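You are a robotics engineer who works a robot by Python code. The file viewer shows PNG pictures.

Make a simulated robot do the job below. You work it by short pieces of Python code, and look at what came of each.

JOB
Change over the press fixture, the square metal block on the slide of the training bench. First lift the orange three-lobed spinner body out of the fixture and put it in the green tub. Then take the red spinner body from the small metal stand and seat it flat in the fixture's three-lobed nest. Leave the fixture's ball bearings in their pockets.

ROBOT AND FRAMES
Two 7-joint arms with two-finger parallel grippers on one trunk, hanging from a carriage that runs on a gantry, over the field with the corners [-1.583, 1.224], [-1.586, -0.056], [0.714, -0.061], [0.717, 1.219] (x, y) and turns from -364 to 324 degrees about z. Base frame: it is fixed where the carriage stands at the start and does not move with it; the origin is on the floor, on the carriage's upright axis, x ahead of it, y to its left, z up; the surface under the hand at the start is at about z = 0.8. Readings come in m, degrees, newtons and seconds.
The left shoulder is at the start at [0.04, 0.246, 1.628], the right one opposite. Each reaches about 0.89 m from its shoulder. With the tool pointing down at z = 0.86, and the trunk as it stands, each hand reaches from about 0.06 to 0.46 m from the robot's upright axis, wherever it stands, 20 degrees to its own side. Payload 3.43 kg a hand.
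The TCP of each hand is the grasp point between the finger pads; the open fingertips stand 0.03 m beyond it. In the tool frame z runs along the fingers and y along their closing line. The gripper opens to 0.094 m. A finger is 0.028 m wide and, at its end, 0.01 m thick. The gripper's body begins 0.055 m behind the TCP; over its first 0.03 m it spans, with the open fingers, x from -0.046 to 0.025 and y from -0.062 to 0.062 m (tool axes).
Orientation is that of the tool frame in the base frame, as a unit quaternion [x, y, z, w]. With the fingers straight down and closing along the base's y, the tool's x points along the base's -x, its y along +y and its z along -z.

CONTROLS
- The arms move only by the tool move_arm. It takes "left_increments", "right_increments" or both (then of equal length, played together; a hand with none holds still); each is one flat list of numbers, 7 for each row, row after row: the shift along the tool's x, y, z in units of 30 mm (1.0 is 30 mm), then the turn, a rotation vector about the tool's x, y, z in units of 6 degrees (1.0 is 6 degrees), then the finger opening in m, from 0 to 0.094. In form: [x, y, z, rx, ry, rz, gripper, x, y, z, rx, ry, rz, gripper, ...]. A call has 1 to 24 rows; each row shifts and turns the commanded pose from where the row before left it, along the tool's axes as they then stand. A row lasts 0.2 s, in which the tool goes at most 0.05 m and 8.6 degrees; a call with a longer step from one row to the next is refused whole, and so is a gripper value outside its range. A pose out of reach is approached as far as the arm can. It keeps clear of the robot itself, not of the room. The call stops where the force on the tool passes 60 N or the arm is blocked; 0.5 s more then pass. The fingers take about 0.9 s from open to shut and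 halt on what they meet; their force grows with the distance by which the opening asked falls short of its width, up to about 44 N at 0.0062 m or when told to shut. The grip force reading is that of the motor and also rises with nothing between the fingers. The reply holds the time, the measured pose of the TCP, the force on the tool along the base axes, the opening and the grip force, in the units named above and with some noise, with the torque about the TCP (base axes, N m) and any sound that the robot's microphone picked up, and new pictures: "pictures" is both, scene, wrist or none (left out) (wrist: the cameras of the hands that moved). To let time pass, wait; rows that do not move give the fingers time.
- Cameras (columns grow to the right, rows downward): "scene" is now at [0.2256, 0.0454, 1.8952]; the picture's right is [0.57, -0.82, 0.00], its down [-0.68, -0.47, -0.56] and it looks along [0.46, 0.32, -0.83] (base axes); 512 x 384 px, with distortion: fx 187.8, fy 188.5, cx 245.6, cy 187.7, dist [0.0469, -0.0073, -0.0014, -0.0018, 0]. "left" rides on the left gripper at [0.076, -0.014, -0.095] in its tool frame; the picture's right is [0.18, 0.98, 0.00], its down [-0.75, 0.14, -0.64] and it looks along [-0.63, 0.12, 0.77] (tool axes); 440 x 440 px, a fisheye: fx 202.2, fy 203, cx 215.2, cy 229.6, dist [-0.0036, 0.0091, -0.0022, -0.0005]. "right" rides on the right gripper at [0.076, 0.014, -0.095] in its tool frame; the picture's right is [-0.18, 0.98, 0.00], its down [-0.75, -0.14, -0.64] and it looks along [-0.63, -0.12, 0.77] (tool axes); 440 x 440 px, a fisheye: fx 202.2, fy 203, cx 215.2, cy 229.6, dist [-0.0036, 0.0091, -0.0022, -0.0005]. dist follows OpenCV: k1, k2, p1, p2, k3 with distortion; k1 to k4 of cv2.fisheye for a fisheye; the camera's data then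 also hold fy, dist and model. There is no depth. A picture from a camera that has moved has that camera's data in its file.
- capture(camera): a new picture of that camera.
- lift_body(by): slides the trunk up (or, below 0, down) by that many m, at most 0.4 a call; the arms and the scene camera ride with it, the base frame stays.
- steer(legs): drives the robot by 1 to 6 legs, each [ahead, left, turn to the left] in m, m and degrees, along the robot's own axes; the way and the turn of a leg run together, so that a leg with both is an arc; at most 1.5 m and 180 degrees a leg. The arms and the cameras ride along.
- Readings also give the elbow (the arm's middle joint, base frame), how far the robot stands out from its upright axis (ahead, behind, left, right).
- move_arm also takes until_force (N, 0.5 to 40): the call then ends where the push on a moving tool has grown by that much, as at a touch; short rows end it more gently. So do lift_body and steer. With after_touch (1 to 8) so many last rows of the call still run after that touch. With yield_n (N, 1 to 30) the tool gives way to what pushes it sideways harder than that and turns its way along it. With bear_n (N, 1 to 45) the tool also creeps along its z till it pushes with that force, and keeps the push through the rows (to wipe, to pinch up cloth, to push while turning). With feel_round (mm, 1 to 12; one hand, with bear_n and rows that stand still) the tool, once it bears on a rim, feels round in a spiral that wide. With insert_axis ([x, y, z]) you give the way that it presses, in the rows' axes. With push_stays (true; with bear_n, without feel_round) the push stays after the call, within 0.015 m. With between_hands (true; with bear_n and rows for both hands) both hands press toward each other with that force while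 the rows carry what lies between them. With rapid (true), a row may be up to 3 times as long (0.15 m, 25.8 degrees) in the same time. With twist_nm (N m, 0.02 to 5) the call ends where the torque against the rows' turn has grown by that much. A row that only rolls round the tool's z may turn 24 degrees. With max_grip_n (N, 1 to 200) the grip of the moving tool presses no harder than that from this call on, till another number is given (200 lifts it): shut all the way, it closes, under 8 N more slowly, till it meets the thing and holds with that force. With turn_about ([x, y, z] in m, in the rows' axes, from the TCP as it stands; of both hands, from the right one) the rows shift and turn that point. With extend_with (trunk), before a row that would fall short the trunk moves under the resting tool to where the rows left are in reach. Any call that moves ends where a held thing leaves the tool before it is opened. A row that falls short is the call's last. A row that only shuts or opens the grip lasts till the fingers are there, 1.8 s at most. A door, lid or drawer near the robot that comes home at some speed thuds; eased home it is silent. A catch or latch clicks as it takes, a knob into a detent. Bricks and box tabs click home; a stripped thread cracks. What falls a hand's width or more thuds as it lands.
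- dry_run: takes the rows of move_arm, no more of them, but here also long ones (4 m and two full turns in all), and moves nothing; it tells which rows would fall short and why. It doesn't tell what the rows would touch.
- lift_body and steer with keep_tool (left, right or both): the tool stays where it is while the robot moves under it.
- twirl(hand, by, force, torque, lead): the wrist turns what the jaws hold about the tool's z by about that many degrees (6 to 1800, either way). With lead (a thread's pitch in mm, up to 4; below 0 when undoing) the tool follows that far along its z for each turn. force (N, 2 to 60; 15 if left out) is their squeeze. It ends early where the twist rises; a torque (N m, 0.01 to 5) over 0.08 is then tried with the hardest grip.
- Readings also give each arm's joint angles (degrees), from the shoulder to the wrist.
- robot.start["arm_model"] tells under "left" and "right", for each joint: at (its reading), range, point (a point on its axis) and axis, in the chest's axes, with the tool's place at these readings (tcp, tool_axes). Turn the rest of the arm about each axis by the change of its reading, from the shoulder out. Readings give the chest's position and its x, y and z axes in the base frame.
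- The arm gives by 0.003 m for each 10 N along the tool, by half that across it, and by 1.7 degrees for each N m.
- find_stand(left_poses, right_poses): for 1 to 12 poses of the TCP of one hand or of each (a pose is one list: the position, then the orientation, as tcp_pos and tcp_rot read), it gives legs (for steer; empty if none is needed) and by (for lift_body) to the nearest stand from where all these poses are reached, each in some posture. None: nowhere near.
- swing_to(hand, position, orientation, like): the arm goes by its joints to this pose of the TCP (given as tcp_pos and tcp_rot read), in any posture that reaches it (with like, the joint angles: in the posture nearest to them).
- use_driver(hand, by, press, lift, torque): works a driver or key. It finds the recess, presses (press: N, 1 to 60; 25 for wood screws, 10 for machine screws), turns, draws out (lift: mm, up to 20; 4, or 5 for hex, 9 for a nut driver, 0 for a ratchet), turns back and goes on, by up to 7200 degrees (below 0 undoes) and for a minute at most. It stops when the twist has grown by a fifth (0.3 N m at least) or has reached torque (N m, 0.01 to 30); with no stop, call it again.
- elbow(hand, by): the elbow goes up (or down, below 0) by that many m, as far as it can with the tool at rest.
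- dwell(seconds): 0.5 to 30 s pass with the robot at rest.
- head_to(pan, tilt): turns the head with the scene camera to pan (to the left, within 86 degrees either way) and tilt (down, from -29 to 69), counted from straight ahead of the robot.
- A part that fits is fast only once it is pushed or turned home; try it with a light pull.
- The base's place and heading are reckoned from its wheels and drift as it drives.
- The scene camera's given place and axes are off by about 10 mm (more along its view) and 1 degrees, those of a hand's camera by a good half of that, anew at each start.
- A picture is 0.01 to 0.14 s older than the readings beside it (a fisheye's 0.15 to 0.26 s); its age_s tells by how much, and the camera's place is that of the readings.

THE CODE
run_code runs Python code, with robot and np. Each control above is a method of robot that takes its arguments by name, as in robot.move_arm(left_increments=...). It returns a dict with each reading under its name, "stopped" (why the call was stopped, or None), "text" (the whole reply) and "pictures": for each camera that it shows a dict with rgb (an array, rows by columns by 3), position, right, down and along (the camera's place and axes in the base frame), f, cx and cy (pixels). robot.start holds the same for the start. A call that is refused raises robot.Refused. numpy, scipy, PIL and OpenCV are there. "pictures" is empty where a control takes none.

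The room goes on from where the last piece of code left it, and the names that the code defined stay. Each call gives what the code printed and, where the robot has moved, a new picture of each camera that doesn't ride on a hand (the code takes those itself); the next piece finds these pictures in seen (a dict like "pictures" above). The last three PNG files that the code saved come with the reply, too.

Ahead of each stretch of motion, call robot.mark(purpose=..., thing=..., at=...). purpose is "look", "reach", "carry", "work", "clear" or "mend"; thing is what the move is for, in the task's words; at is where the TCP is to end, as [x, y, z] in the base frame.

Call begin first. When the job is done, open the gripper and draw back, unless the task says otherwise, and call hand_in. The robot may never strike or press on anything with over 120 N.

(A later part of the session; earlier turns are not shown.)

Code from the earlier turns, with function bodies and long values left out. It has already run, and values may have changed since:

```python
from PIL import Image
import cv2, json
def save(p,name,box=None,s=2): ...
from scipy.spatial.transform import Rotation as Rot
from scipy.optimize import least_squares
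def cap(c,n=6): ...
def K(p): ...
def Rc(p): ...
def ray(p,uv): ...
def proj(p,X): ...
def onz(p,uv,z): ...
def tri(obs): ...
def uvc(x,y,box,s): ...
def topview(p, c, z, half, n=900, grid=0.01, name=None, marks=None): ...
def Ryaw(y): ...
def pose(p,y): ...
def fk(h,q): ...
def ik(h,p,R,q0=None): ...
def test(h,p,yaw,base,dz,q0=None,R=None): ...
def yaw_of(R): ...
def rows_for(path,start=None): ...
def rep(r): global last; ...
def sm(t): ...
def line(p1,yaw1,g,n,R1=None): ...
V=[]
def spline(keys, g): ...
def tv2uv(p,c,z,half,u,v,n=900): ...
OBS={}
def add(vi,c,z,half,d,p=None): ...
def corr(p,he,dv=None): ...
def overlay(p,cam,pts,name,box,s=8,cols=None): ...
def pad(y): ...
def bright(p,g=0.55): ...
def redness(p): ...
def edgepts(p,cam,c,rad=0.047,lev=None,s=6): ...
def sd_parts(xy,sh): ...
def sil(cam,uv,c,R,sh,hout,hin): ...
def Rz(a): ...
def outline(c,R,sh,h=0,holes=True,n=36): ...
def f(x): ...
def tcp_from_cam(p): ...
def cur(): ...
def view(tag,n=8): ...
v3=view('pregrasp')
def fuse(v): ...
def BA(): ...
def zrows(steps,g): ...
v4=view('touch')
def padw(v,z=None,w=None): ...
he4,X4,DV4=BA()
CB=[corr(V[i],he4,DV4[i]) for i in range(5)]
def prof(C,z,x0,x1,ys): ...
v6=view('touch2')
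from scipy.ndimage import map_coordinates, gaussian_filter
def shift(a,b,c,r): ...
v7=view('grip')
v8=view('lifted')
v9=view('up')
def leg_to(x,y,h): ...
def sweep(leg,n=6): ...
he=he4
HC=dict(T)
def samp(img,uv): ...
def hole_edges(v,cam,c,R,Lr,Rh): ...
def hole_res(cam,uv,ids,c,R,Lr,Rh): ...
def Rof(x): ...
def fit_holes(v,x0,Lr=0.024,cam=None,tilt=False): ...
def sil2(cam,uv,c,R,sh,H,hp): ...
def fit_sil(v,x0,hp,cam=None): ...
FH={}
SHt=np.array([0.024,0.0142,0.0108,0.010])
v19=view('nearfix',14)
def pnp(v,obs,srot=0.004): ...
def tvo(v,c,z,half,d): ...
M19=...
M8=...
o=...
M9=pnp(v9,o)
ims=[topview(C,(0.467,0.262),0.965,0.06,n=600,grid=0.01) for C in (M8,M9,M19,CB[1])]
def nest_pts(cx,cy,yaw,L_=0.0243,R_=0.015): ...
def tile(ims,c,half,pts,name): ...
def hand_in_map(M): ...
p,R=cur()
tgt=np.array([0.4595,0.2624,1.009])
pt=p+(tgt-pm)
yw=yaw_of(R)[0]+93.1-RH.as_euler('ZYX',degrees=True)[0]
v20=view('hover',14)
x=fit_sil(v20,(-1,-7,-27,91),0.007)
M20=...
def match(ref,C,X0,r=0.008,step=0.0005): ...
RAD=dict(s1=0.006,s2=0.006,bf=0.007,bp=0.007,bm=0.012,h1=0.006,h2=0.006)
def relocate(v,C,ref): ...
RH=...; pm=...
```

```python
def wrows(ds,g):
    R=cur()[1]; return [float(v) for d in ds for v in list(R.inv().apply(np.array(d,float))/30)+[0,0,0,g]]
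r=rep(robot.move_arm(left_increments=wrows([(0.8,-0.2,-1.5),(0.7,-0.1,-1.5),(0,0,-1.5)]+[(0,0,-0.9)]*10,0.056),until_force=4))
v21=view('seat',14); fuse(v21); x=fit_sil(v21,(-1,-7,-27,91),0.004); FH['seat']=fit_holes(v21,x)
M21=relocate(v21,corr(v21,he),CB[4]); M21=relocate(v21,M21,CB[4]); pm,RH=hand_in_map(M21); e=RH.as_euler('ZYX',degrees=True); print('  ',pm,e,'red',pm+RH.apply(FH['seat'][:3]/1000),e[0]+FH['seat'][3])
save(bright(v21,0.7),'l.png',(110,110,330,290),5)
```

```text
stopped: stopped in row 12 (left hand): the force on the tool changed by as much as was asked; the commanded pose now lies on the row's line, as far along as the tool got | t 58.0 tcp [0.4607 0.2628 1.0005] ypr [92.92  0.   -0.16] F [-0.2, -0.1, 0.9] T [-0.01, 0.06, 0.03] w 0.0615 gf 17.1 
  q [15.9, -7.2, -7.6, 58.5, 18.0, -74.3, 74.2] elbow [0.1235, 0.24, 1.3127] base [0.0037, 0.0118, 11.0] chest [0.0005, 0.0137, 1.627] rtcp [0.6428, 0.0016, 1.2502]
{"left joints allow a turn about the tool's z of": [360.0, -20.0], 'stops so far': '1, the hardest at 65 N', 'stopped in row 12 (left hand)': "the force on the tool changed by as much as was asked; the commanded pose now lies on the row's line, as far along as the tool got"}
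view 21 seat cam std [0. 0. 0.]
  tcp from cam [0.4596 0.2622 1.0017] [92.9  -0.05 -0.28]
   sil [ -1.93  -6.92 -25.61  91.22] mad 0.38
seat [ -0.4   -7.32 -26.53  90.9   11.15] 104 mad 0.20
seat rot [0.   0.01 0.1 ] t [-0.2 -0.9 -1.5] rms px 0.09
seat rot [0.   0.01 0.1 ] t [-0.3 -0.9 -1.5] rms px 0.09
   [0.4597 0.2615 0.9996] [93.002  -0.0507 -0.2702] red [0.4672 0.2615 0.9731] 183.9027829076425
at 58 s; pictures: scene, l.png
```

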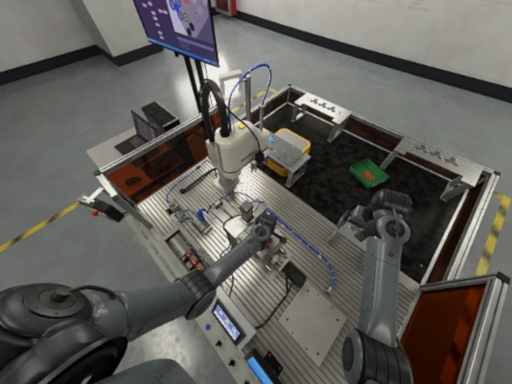

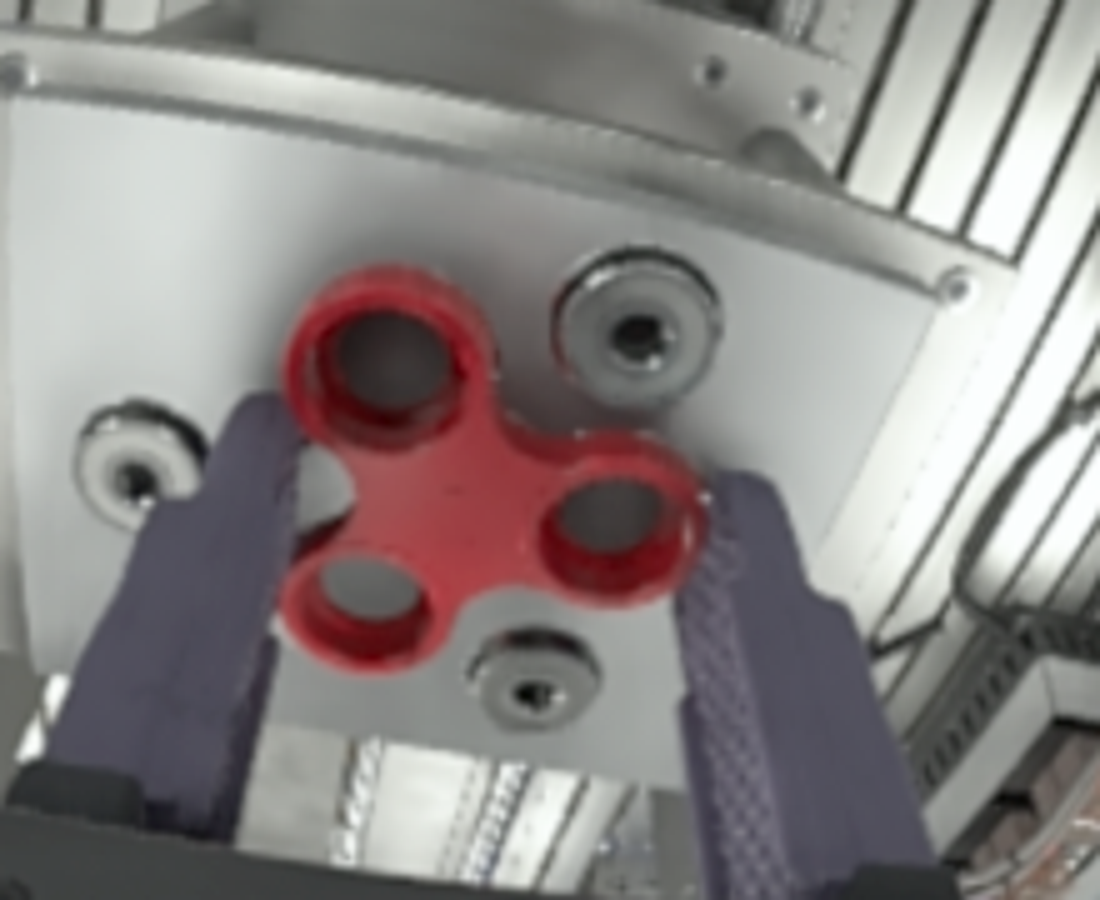

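```python
robot.mark(purpose='clear',thing='red spinner body in the nest',at=[0.45,0.22,1.13])
r=rep(robot.move_arm(left_increments=zrows([0],0.067)))
v22=view('released',20); fuse(v22); x=fit_sil(v22,(-1,-7,-27,91),0.004); FH['released']=fit_holes(v22,x); fit_holes(v22,x,tilt=True)
M22=relocate(v22,dict(M21,rgb=v22['rgb']),CB[4]); pm,RH=hand_in_map(M22); e=RH.as_euler('ZYX',degrees=True); print('  ',pm,e,'red',pm+RH.apply(FH['released'][:3]/1000),e[0]+FH['released'][3])
M6=relocate(v6,dict(CB[4],rgb=v6['rgb']),CB[4])
ims=[topview(bright(C,0.7),(0.467,0.262),0.973,0.05,n=600,grid=None) for C in (CB[4],M6,M21,M22)]
tile(ims,(0.467,0.262),0.05,outline(np.array([0.4666,0.2618,0.973]),Rz(183.9),SHt),'a.png')
```

```text
stopped: None | t 59.0 tcp [0.4614 0.2622 0.9994] ypr [92.92  0.   -0.16] F [0.0, -0.1, 0.8] T [-0.02, -0.02, 0.03] w 0.0675 gf 0.2 
  q [16.1, -7.2, -7.5, 58.2, 17.9, -74.2, 74.1] elbow [0.1237, 0.2416, 1.3129] base [0.0037, 0.0118, 11.0] chest [0.0005, 0.0137, 1.6271] rtcp [0.6427, 0.0016, 1.2502]
{'left_mean force': [-0.11, 0.01, 0.3], 'right_mean force': [-0.09, 0.02, -0.12], "left joints allow a turn about the tool's z of": [360.0, -20.0], 'stops so far': '1, the hardest at 65 N'}
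view 22 released cam std [0. 0. 0.]
  tcp from cam [0.4595 0.2623 0.9999] [92.92 -0.02 -0.15]
   sil [ -2.02  -6.66 -26.54  91.84] mad 0.33
released [ -0.4   -6.91 -27.71  91.68  11.22] 102 mad 0.27
released [  0.16  -6.96 -28.63  91.89  11.28  -0.21  -0.86] 109 mad 0.25
released rot [ 0.04 -0.08  0.15] t [ 0.2  0.  -0.2] rms px 0.11
   [0.4606 0.2623 0.9995] [93.0632 -0.0525 -0.2326] red [0.4676 0.2623 0.9718] 184.73883228423375
touch2 rot [-0.01 -0.06  0.26] t [ 0.3 -1.2 -0.7] rms px 0.21
at 59 s; pictures: scene, a.png
```

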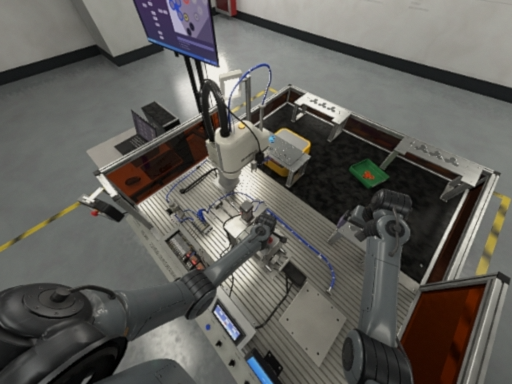

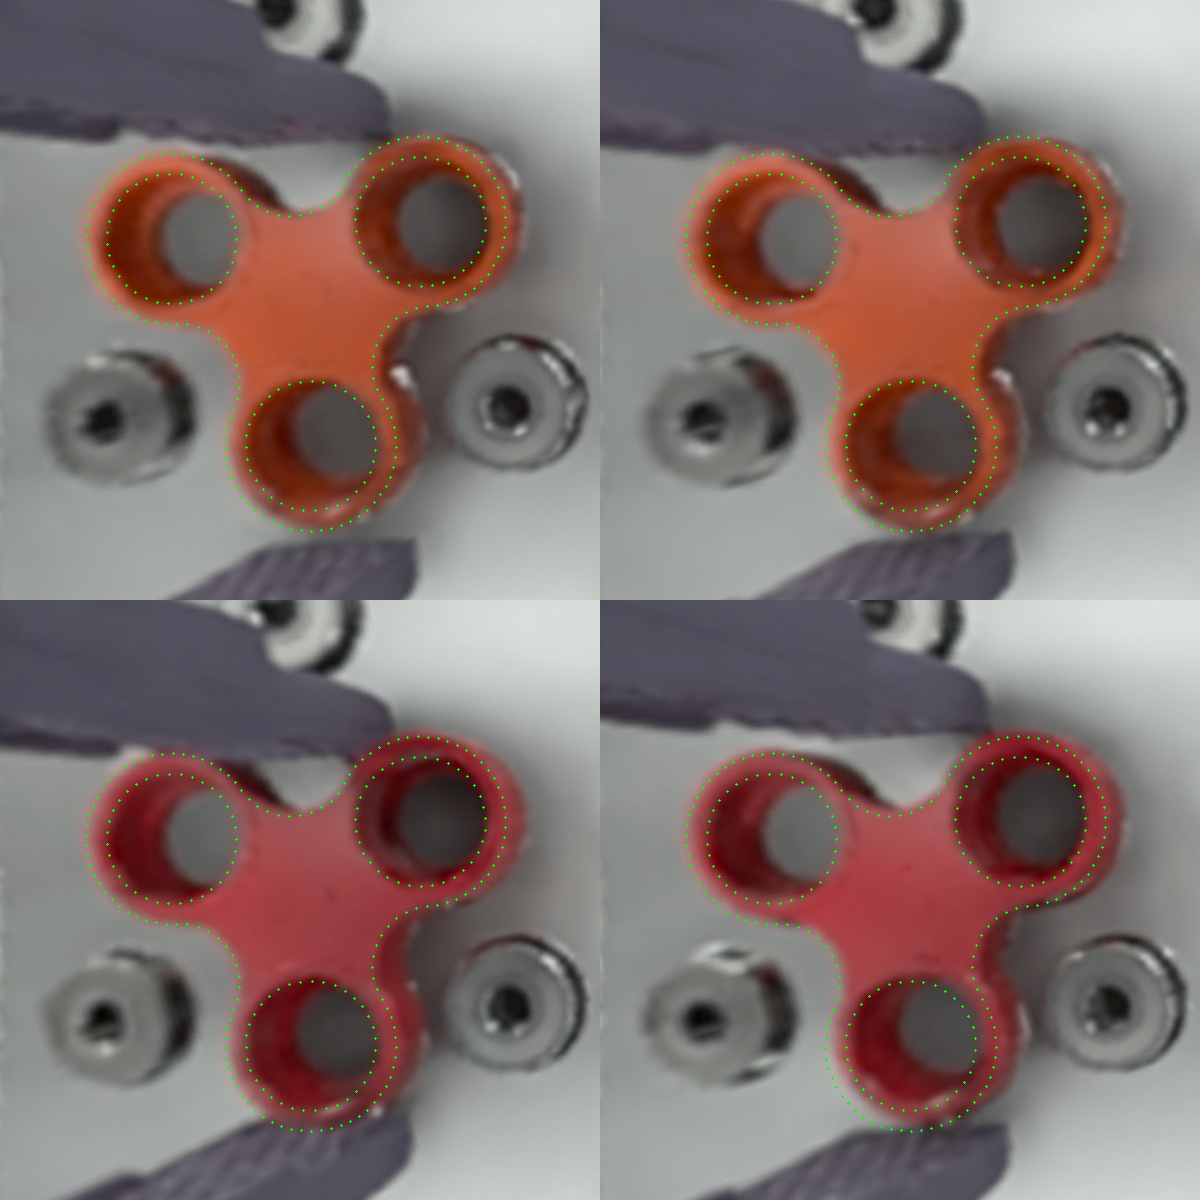

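```python
def crop(v,box,s,mode='rgb'):
    a=v['rgb']
    if mode=='y': a=np.repeat(np.clip((a.astype(float)@[.299,.587,.114])*1.8,0,255).astype(np.uint8)[...,None],3,2)
    else: a=bright(v,0.6)['rgb']
    im=Image.fromarray(a).crop(box); return np.array(im.resize((im.width*s,im.height*s),Image.BICUBIC))
box=(160,155,260,250)
for mode,nm in (('rgb','a.png'),('y','b.png')):
    ims=[crop(v,box,6,mode) for v in (v6,v7,v8,v22,v21,v20)]
    Image.fromarray(np.vstack([np.hstack(ims[:3]),np.hstack(ims[3:])])).save(nm)
```

```text
at 59 s; pictures: a.png, b.png
```

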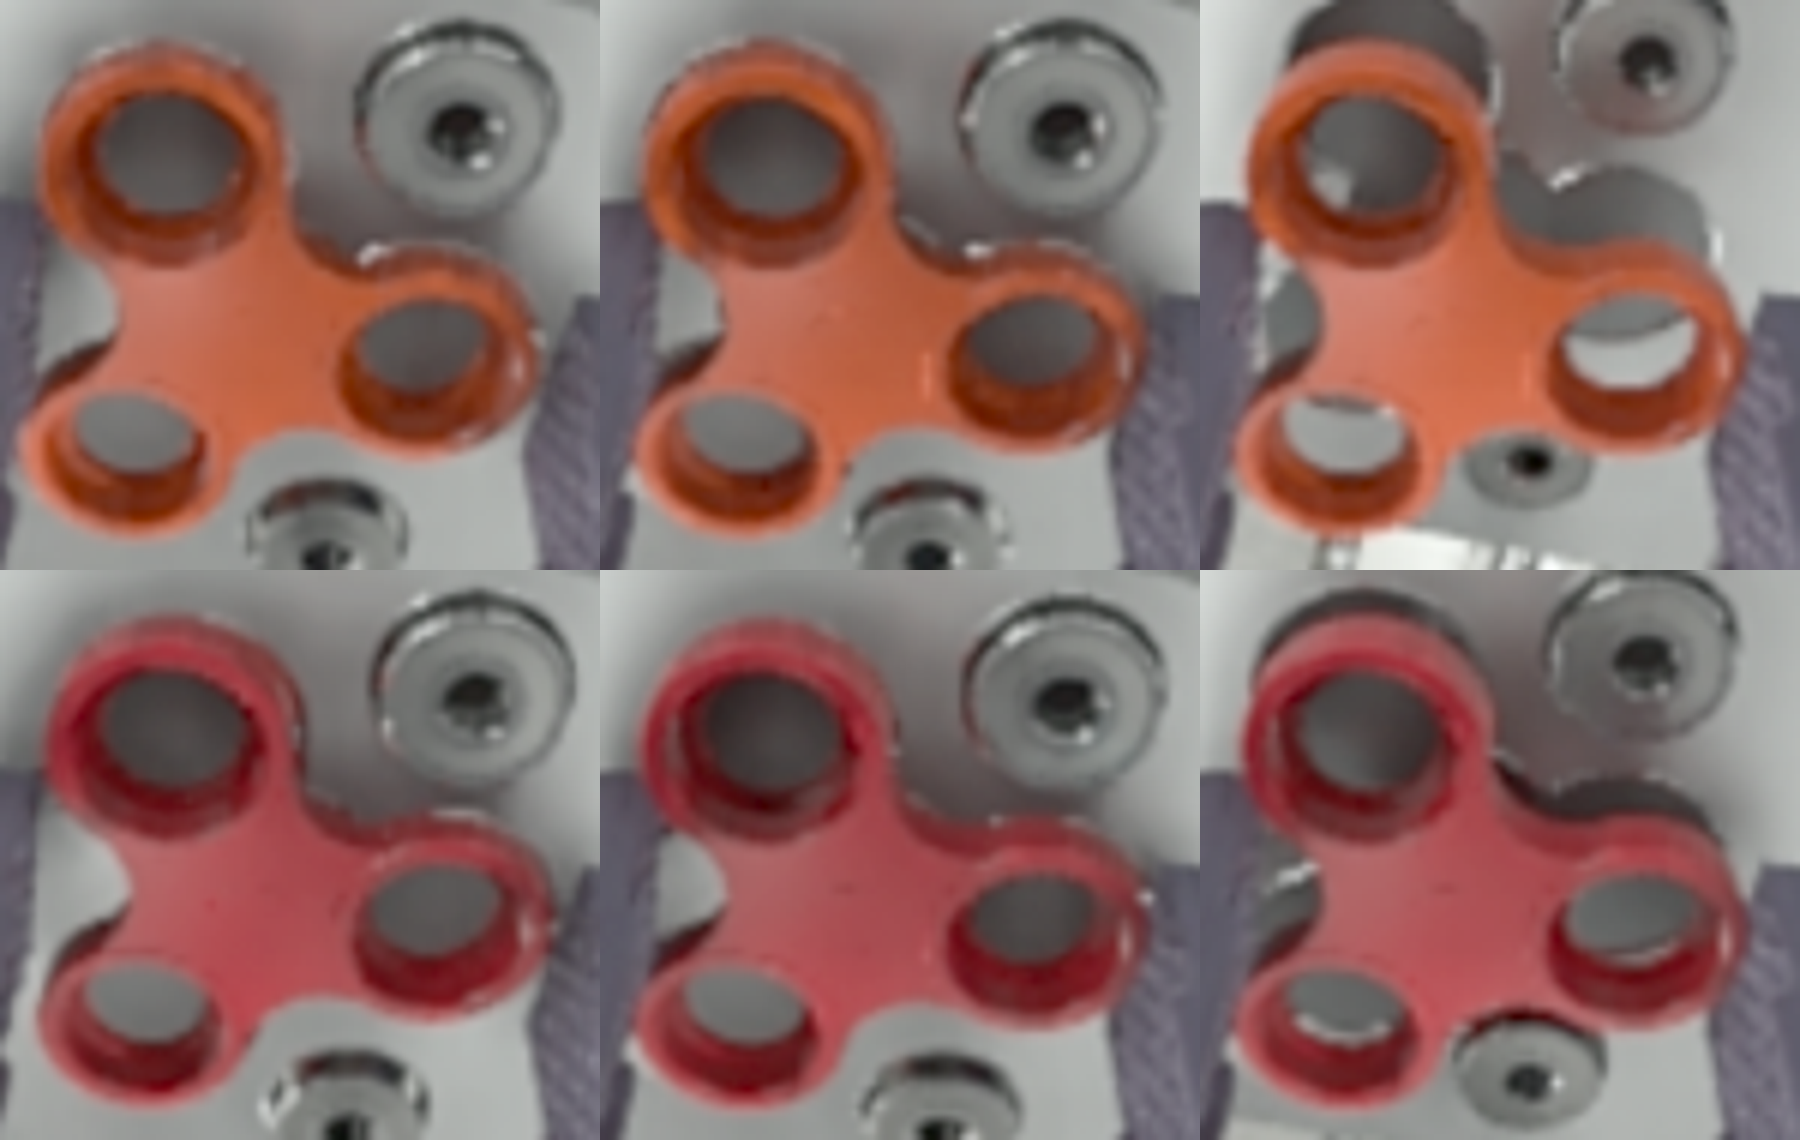

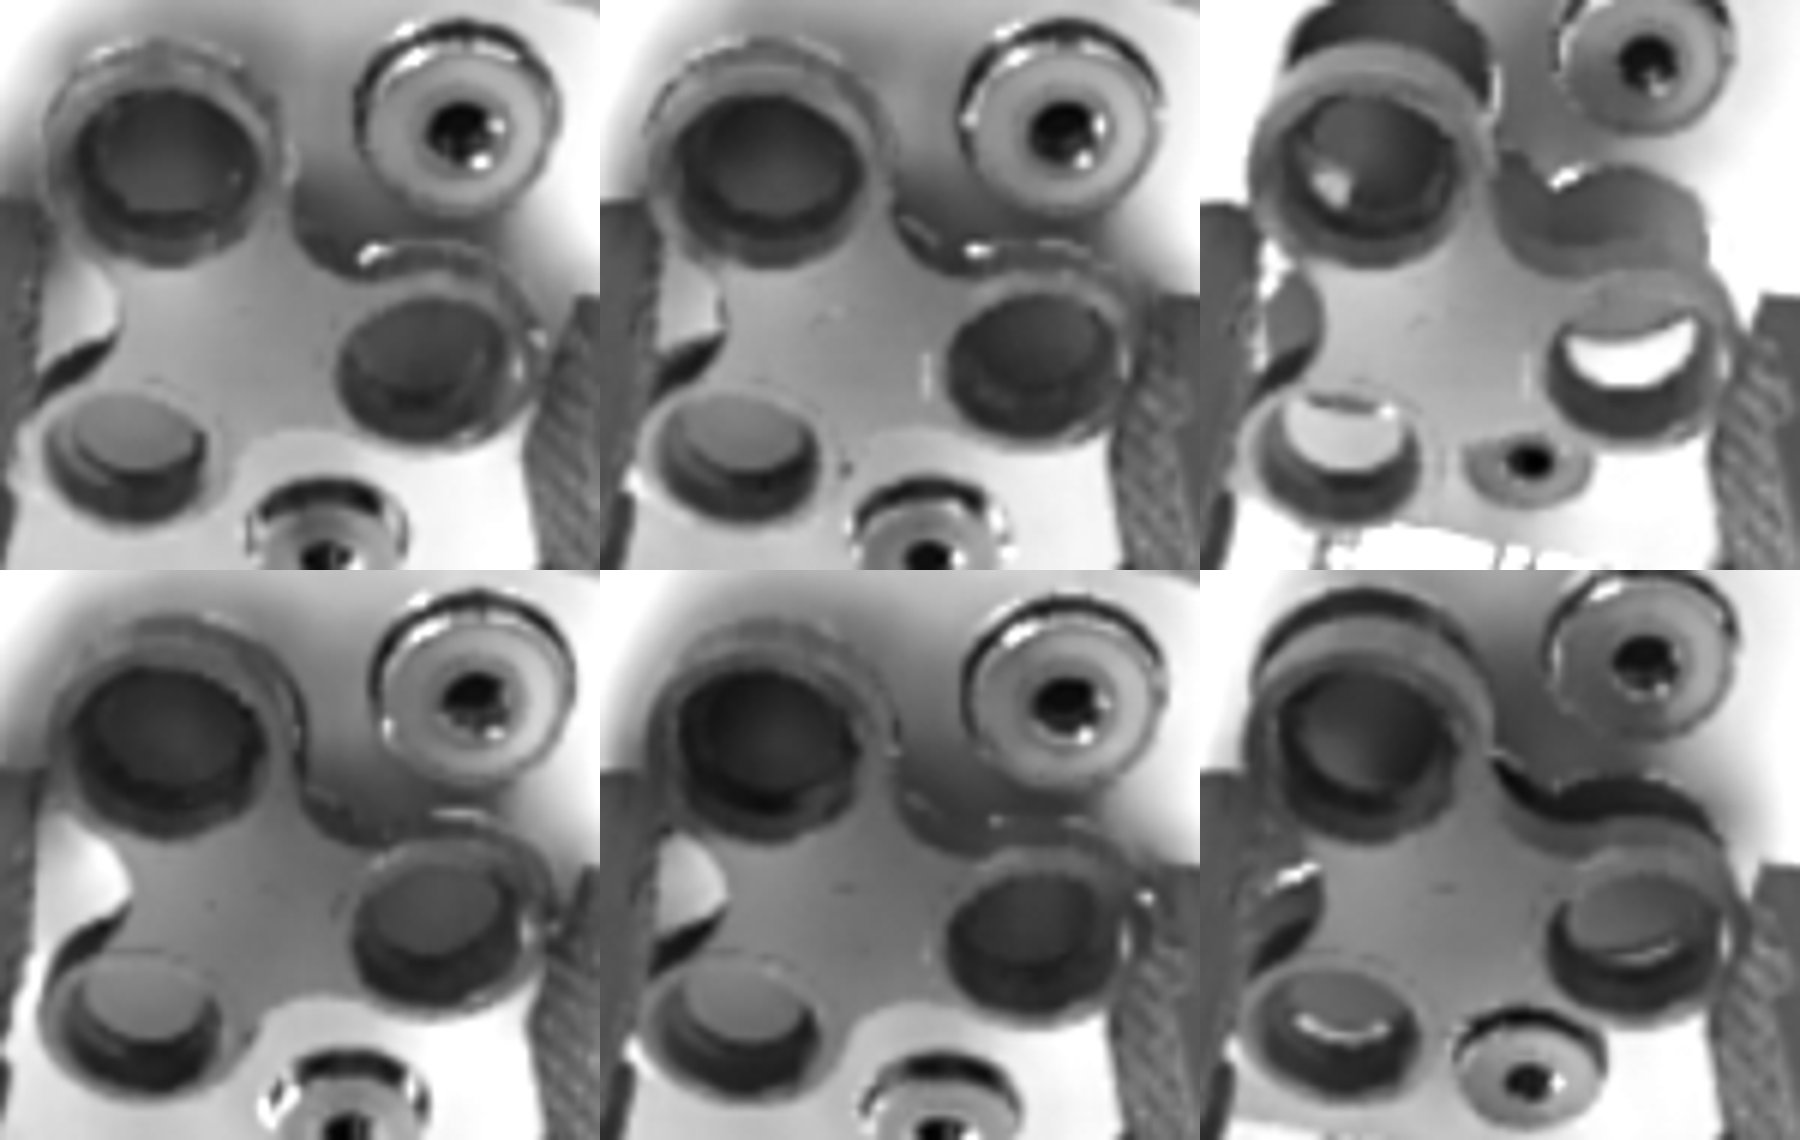

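```python
p,R=cur(); yw=yaw_of(R)[0]
rows=rows_for(spline([(3,(p[0]-0.0005,p[1],p[2]+0.016),yw),(5,(p[0]-0.004,p[1],p[2]+0.04),yw),(12,(0.35,0.258,1.078),yw)],0.067))
d=robot.dry_run(left_increments=rows)['text']; print(d); assert 'every row' in d
robot.mark(purpose='clear',thing='red spinner body in the nest',at=[0.35,0.258,1.078])
r=rep(robot.move_arm(left_increments=rows))
v23=view('final',24); fuse(v23); save(v23,'l.png')
topview(corr(v23,he),(0.47,0.25),0.965,0.09,grid=0.01,name='b.png');
```

```text
every row is in reach
stopped: None | t 61.9 tcp [0.3494 0.259  1.0789] ypr [92.92  0.   -0.16] F [0.1, -0.1, 0.2] T [0.02, -0.03, -0.01] w 0.0675 gf 0.0 
  q [-5.2, 2.7, -17.9, 97.8, 26.8, -92.0, 73.6] elbow [-0.0074, 0.2712, 1.288] base [0.0037, 0.0118, 11.0] chest [0.0005, 0.0137, 1.6271] rtcp [0.6427, 0.0017, 1.2502]
{"left joints allow a turn about the tool's z of": [330.0, -140.0], 'stops so far': '1, the hardest at 65 N'}
view 23 final cam std [0. 0. 0.]
  tcp from cam [0.3461 0.2584 1.0787] [92.98  0.08 -0.18]
at 62 s; pictures: scene, l.png, b.png
```

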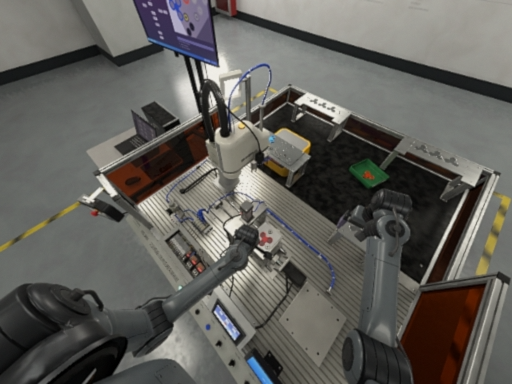

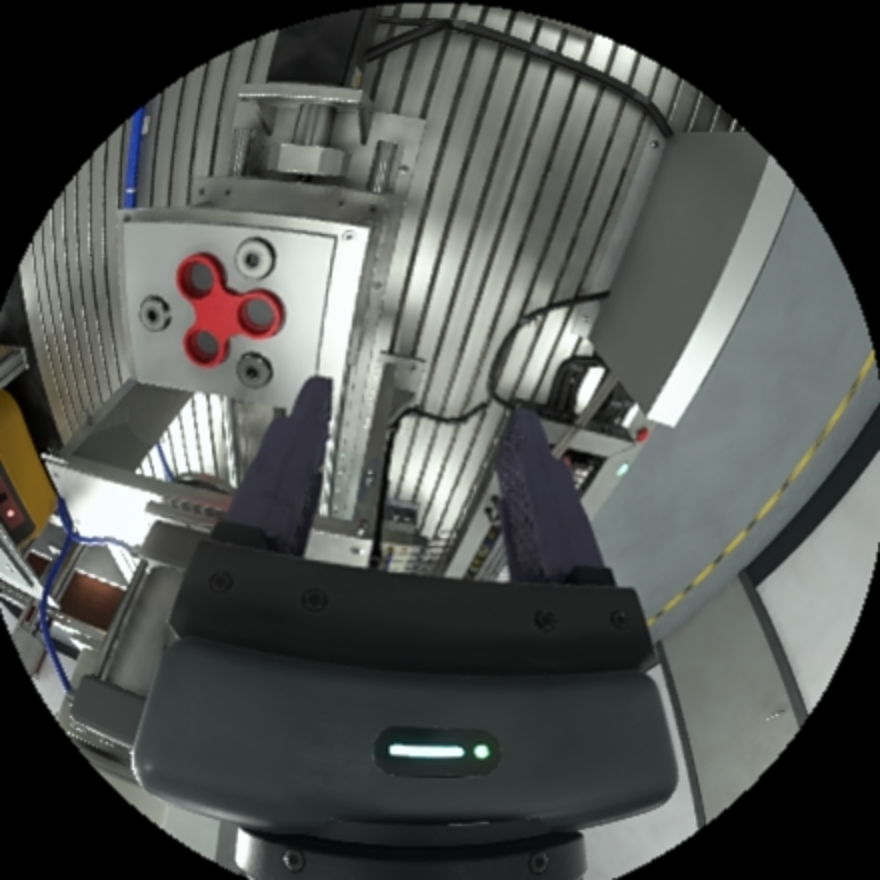

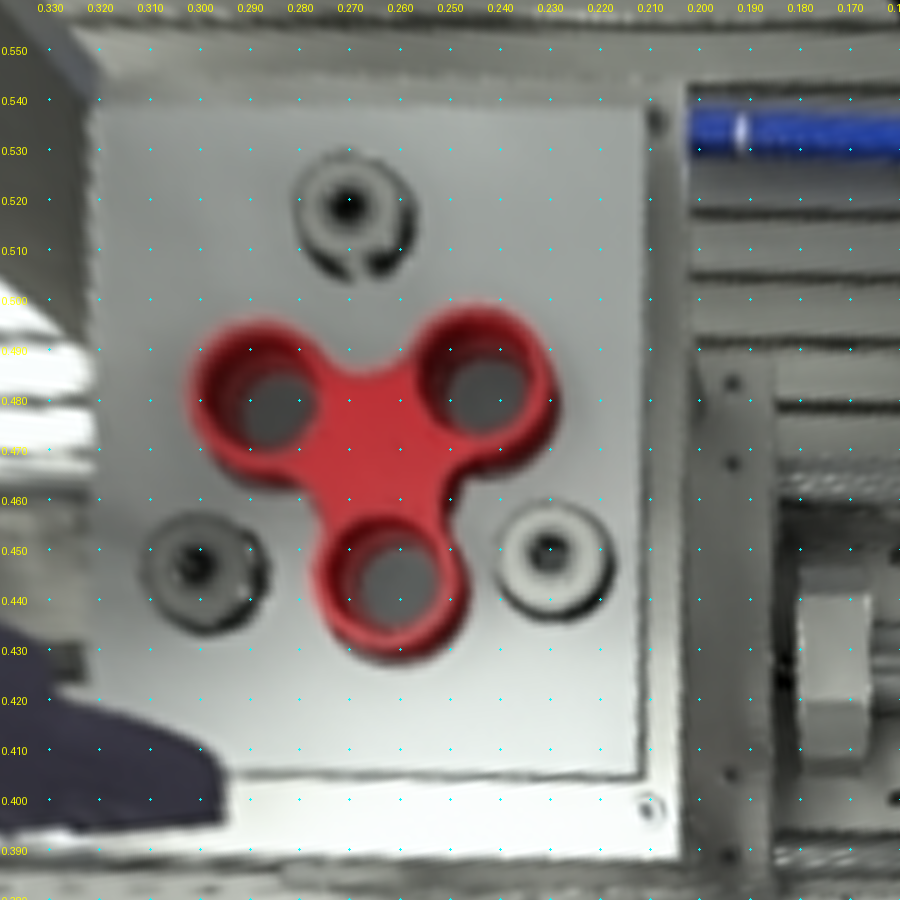

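```python
M23=pnp(v23,tvo(v23,(0.47,0.25),0.965,0.09,dict(s1=(656,121),s2=(648,810),bf=(348,207),bp=(196,566),bm=(550,554),h1=(731,775),h2=(731,856),h3=(733,463),h4=(733,383))))
def joint(cams,tilt=False,x0=(466.6,262,973,184)):
    x=np.r_[x0,11.2,[0,0] if tilt else [],24.0]
    Rf=lambda x:(Rot.from_rotvec(np.radians([x[5],x[6],0])) if tilt else Rot.identity())*Rz(x[3])
    for it in range(5):
        Es=[hole_edges(C,C,x[:3]/1000,Rf(x),x[-1]/1000,x[4]/1000) for C in cams]
        s=least_squares(lambda x:np.concatenate([hole_res(C,uv,ids,x[:3]/1000,Rf(x),x[-1]/1000,x[4]/1000) for C,(uv,ids) in zip(cams,Es)])*1000,x,loss='cauchy',f_scale=0.3); x=s.x
    return np.round(x,2)
for tl in (False,True):
    print('orange all',joint(CB+[M6],tl)); print('orange 1,6',joint([CB[1],M6],tl)); print('orange 2,6',joint([CB[2],M6],tl)); print('red',joint([M22,M23],tl))
S9=cap('scene',20)
ims=[topview(bright(C,0.8),(0.475,0.262),0.972,0.06,n=600,grid=None) for C in (CB[2],M6,M23,M22)]
t=np.linspace(0,2*np.pi,30)
tile(ims,(0.475,0.262),0.06,outline(np.array([0.4666,0.2624,0.972]),Rz(184),SHt),'a.png')
save(bright(v23,0.8),'l.png',(60,110,160,205),10)
```

```text
final rot [0.19 0.83 0.01] t [ 2.2 -1.7  5. ] rms px 0.90
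orange all [466.44 262.28 972.04 183.49  11.42  24.12]
orange 1,6 [466.4  262.22 972.12 183.55  11.44  24.09]
orange 2,6 [466.3  262.56 971.81 183.66  11.57  24.33]
red [467.26 262.35 973.08 184.28  11.48  24.56]
orange all [466.4  262.2  972.07 183.32  11.34   1.57  -1.63  23.98]
orange 1,6 [466.35 262.23 972.11 183.48  11.36   1.64  -0.93  24.01]
orange 2,6 [466.27 262.71 971.36 183.32  11.4    2.08  -1.37  24.05]
red [467.3  262.36 972.77 184.22  11.42  -1.29   0.83  24.54]
at 62 s; pictures: a.png, l.png
```

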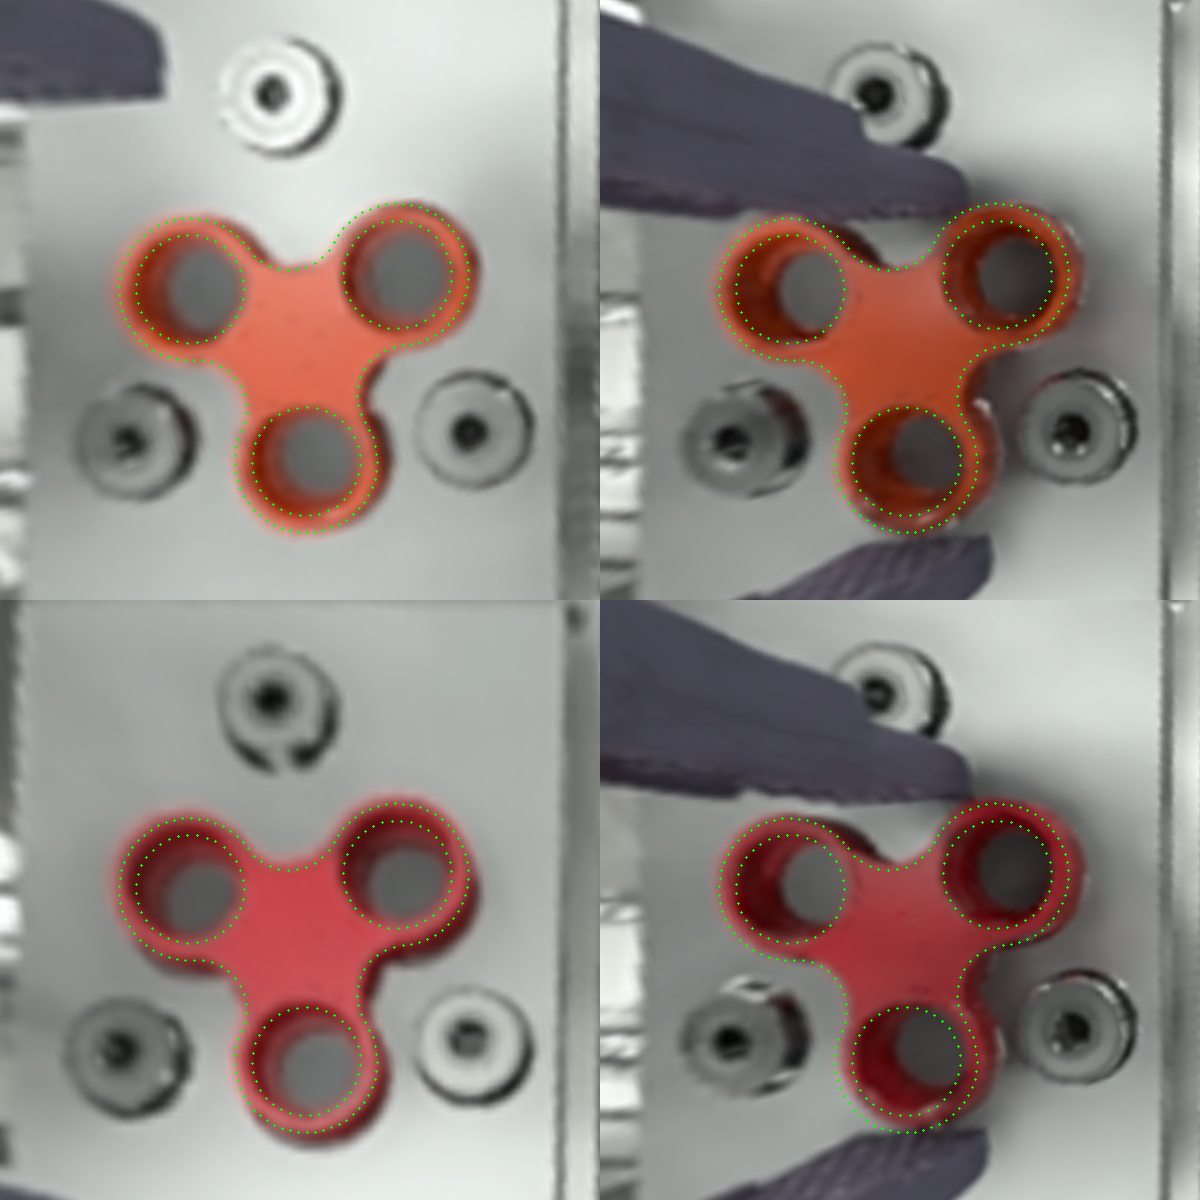

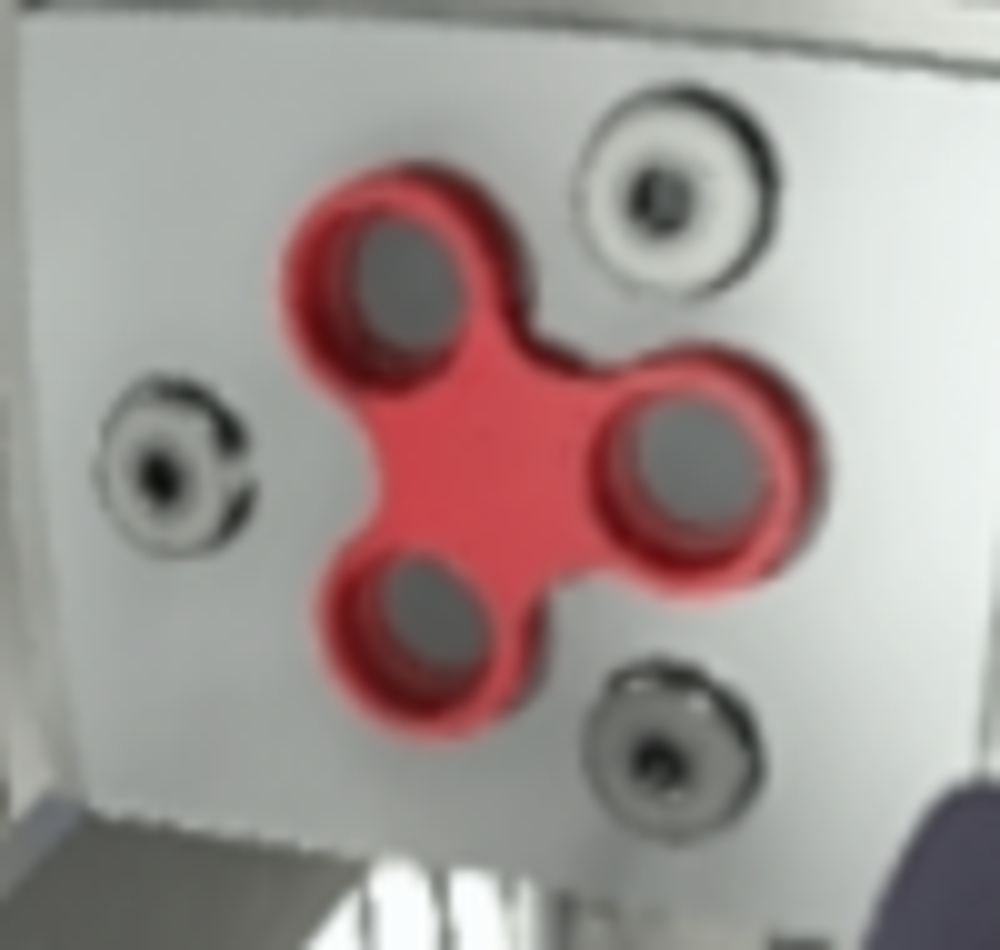

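```python
import copy, time
O2=copy.deepcopy(OBS)
for k in ('lp','lm','ln','k1'): O2.pop(k)
def put(i,d):
    for k,uv in d.items(): O2.setdefault(k,{})[i]=uv
put(23,tvo(v23,(0.47,0.25),0.965,0.09,dict(s1=(656,121),s2=(648,810),bf=(348,207),bp=(196,566),bm=(550,554),h1=(731,775),h2=(731,856),h3=(733,463),h4=(733,383))))
put(19,tvo(v19,(0.47,0.255),0.965,0.09,dict(s1=(686,98),s2=(678,788),bp=(203,577),h1=(846,580),h2=(845,654),h3=(848,287),h4=(849,210))))
put(8,{k:uvc(*q,(110,110),5) for k,q in dict(s1=(72,36),s2=(906,242),bf=(169,401),bp=(523,609),bm=(622,276),h1=(698,54),h2=(787,86)).items()})
put(9,tvo(v9,(0.47,0.265),0.965,0.08,dict(s1=(762,12),s2=(754,792),bm=(638,558),h1=(862,487),h2=(861,579),h3=(864,119),h4=(865,22))))
put(22,{k:match(CB[4],M22,X4[k],r) for k,r in RAD.items()}); put(6,{k:match(CB[4],M6,X4[k],r) for k,r in RAD.items()})
def BA2(O):
    keys=list(O); vis=sorted({i for o in O.values() for i in o}); nv=len(vis)
    idx=[[j for j,k in enumerate(keys) if i in O[k]] for i in vis]; uvs=[np.array([O[keys[j]][i] for j in ix]) for i,ix in zip(vis,idx)]
    def mk(i,x,dv):
        C=corr(V[i],x[:6],dv); C['f']=C['f']*(1+x[6]); C['fy']=C['fy']*(1+x[7]); C['cx']+=x[8]*200; C['cy']+=x[9]*200; return C
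    def f(x):
        dv=x[10:10+6*nv].reshape(-1,6); X=x[10+6*nv:].reshape(-1,3)
        r=[((proj(mk(i,x,dv[n]),X[idx[n]])-uvs[n])/0.35).ravel() for n,i in enumerate(vis)]
        return np.concatenate(r+[(x[:3]-he[:3])/0.01,(x[3:6]-he[3:])/0.0007,x[6:10]/0.005,(dv[:,:3]/0.002).ravel(),(dv[:,3:]/0.0015).ravel()])
    s=least_squares(f,np.r_[he,np.zeros(4+6*nv),np.array([X4[k] for k in keys]).ravel()],x_scale='jac',loss='soft_l1',f_scale=2,max_nfev=25)
    dv=s.x[10:10+6*nv].reshape(-1,6); print('cost',s.cost,len(s.fun),s.x[:10])
    return {i:mk(i,s.x,dv[n]) for n,i in enumerate(vis)},dict(zip(keys,s.x[10+6*nv:].reshape(-1,3)))
CM,XM=BA2(O2)
for k in ('bf','bp','bm','s1','s2','h1','h2','h3','h4'): print(k,XM[k],np.round(proj(CM[23],XM[k])[0]-O2[k][23],2))
for tl in (False,True):
    print('orange all',joint([CM[i] for i in (0,1,2,3,4,6)],tl)); print('red',joint([CM[22],CM[23]],tl))
ims=[topview(bright(CM[i],0.8),(0.475,0.262),0.965,0.06,n=600,grid=None) for i in (9,6,23,22)]
tile(ims,(0.475,0.262),0.06,nest_pts(0.4666,0.2624,184.3,0.024,0.0152),'a.png')
```

```text
cost 31.2395868047372 298 [ 0.0021  0.0062  0.0026  0.0031 -0.0081 -0.0076 -0.0009  0.0006 -0.0012
 -0.0012]
bf [0.5166 0.2683 0.9695] [-0.42 -0.08]
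bp [0.4458 0.2984 0.969 ] [-0.06 -0.13]
bm [0.4478 0.229  0.9694] [0.1  0.12]
s1 [0.5441 0.2106 0.9554] [0.11 0.16]
s2 [0.3995 0.2121 0.9562] [0.11 0.05]
h1 [0.4254 0.2044 0.859 ] [ 0.  -0.1]
h2 [0.401  0.2048 0.8583] [-0.04  0.09]
h3 [0.5196 0.2039 0.8589] [-0.03 -0.01]
h4 [0.5442 0.2039 0.8576] [ 0.09 -0.06]
orange all [466.2  262.52 971.7  183.43  11.44  24.18]
red [467.42 262.49 971.67 184.7   11.29  24.15]
orange all [466.19 262.44 971.72 183.27  11.37   1.49  -1.54  24.04]
red [467.6  262.47 971.73 183.46  11.46   0.48  -3.78  24.2 ]
at 62 s; pictures: a.png
```

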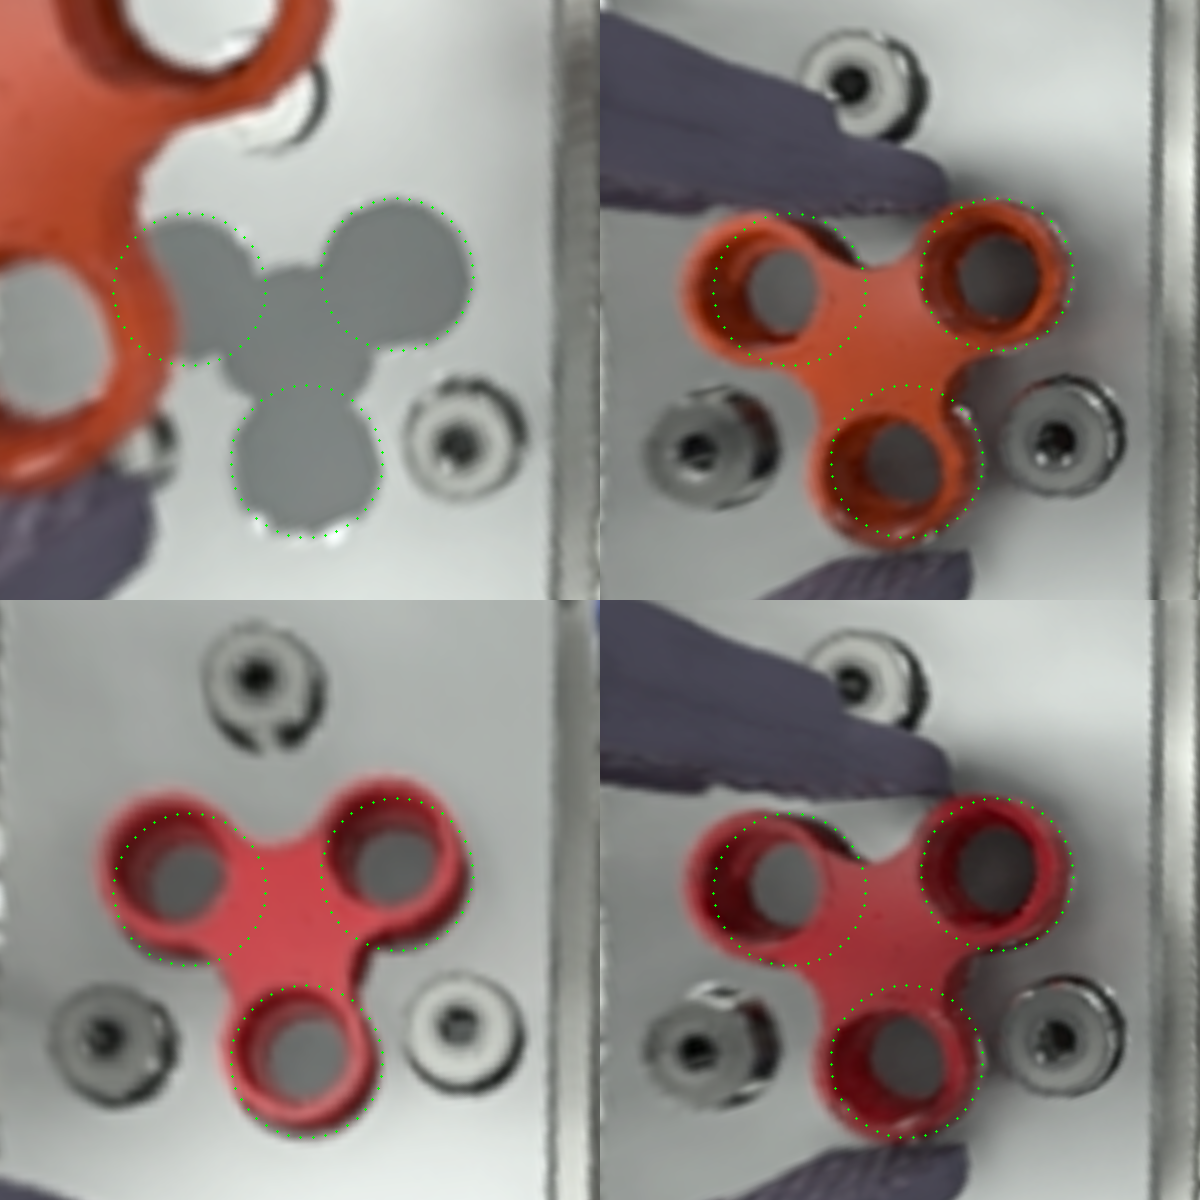

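```python
def lobe_edges(C,c,Rh):
    Y=C['rgb'].astype(float)@[.299,.587,.114]; rs=Rh+np.linspace(-0.0018,0.0018,37); A=np.radians(np.arange(0,360,5))
    P_=c+np.stack([np.outer(np.cos(A),rs),np.outer(np.sin(A),rs),np.zeros((len(A),len(rs)))],-1)
    uv=proj(C,P_.reshape(-1,3)); g=np.gradient(samp(Y,uv).reshape(len(A),-1),axis=1); uv=uv.reshape(len(A),-1,2)
    return np.array([uv[j,g[j].argmax()] for j in range(len(A)) if 1<g[j].argmax()<35 and g[j].max()>0.7])
def lobe3d(cams,c0,Rh=0.0113):
    c=np.array(c0)*1000
    for it in range(4):
        Es=[lobe_edges(C,c/1000,Rh) for C in cams]
        s=least_squares(lambda c:np.concatenate([np.linalg.norm(onz(C,e,c[2]/1000)[:,:2]*1000-c[:2],axis=1)-Rh*1000 for C,e in zip(cams,Es)]),c,loss='cauchy',f_scale=0.3); c=s.x
    return c
for nm,cams,cx,yw in (('orange',[CM[i] for i in (0,1,2,3,4,6)],0.4662,183.5),('orange26',[CM[i] for i in (2,6)],0.4662,183.5),('red',[CM[22],CM[23]],0.4674,184.5)):
    for Rh in (0.0111,0.0114):
        print(nm,Rh,[np.round(lobe3d(cams,np.array([cx,0.2625,0.9717])+Rz(yw+120*k).apply([0.0241,0,0]),Rh),2) for k in range(3)])
# nest outline from the empty-nest pictures
def nest_edges(C,x,mask):
    Y=C['rgb'].astype(float)@[.299,.587,.114]; rs=x[4]/1000+np.linspace(-0.002,0.002,41); out=[]; ids=[]
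    for k in range(3):
        a=np.radians(x[2]+120*k); ck=np.array([x[0]+x[3]*np.cos(a),x[1]+x[3]*np.sin(a),965])/1000
        for t in a+np.radians(np.arange(-125,126,5)):
            uv=proj(C,ck+np.c_[np.cos(t)*rs,np.sin(t)*rs,0*rs])
            if samp(mask,uv).max()>0.12: continue
            y=samp(Y,uv); lo,hi=y[:5].mean(),y[-5:].mean()
            if hi-lo<25 or y.max()>hi+12: continue
            out.append(uv[np.argmax(y>(lo+hi)/2)]); ids.append(k)
    return np.array(out),np.array(ids)
for vs in ((9,),(8,9)):
    x=np.array([466.6,262.4,184.3,24,15])
    for it in range(3):
        Es=[nest_edges(CM[i],x,redness(CM[i]).astype(float)) for i in vs]
        Pn=np.vstack([onz(CM[i],e[0],0.965)[:,:2]*1000 for i,e in zip(vs,Es)]); ids=np.concatenate([e[1] for e in Es])
        s=least_squares(lambda x:np.linalg.norm(Pn-x[:2]-x[3]*np.c_[np.cos(np.radians(x[2]+120*ids)),np.sin(np.radians(x[2]+120*ids))],axis=1)-x[4],x,loss='soft_l1',f_scale=0.3); x=s.x
    print('nest',vs,x,len(ids),np.std(s.fun))
ims=[topview(bright(CM[i],0.8),(0.467,0.262),0.9717,0.045,n=600,grid=None) for i in (22,23)]
ims+= [np.repeat(np.clip((a.astype(float)@[.299,.587,.114]-30)*2.2,0,255).astype(np.uint8)[...,None],3,2) for a in ims]
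tile(ims,(0.467,0.262),0.045,outline(np.array([0.4674,0.2625,0.9717]),Rz(184.6),np.array([0.0241,0.0142,0.0113,0.01]),n=24),'a.png')
```

```text
orange 0.0111 [array([442.35, 261.15, 971.06]), array([479.51, 242.38, 972.03]), array([476.96, 283.81, 972.89])]
orange 0.0114 [array([442.24, 261.09, 971.12]), array([479.4 , 242.3 , 971.61]), array([476.93, 283.94, 972.63])]
orange26 0.0111 [array([442.87, 259.83, 973.41]), array([479.23, 240.75, 974.92]), array([477.02, 282.77, 974.23])]
orange26 0.0114 [array([442.43, 260.7 , 971.88]), array([479.32, 241.72, 972.81]), array([476.95, 283.67, 972.97])]
red 0.0111 [array([443.4 , 260.35, 971.71]), array([480.82, 242.43, 972.3 ]), array([477.78, 284.03, 971.94])]
red 0.0114 [array([443.38, 260.71, 971.11]), array([481.05, 242.55, 972.06]), array([478.25, 284.3 , 971.92])]
nest (9,) [466.4965 262.7802 184.4431  24.1966  14.9604] 121 0.335230030272231
nest (8, 9) [466.3288 262.8464 184.3633  24.1273  15.0845] 178 0.33776425524645926
at 62 s; pictures: a.png
```

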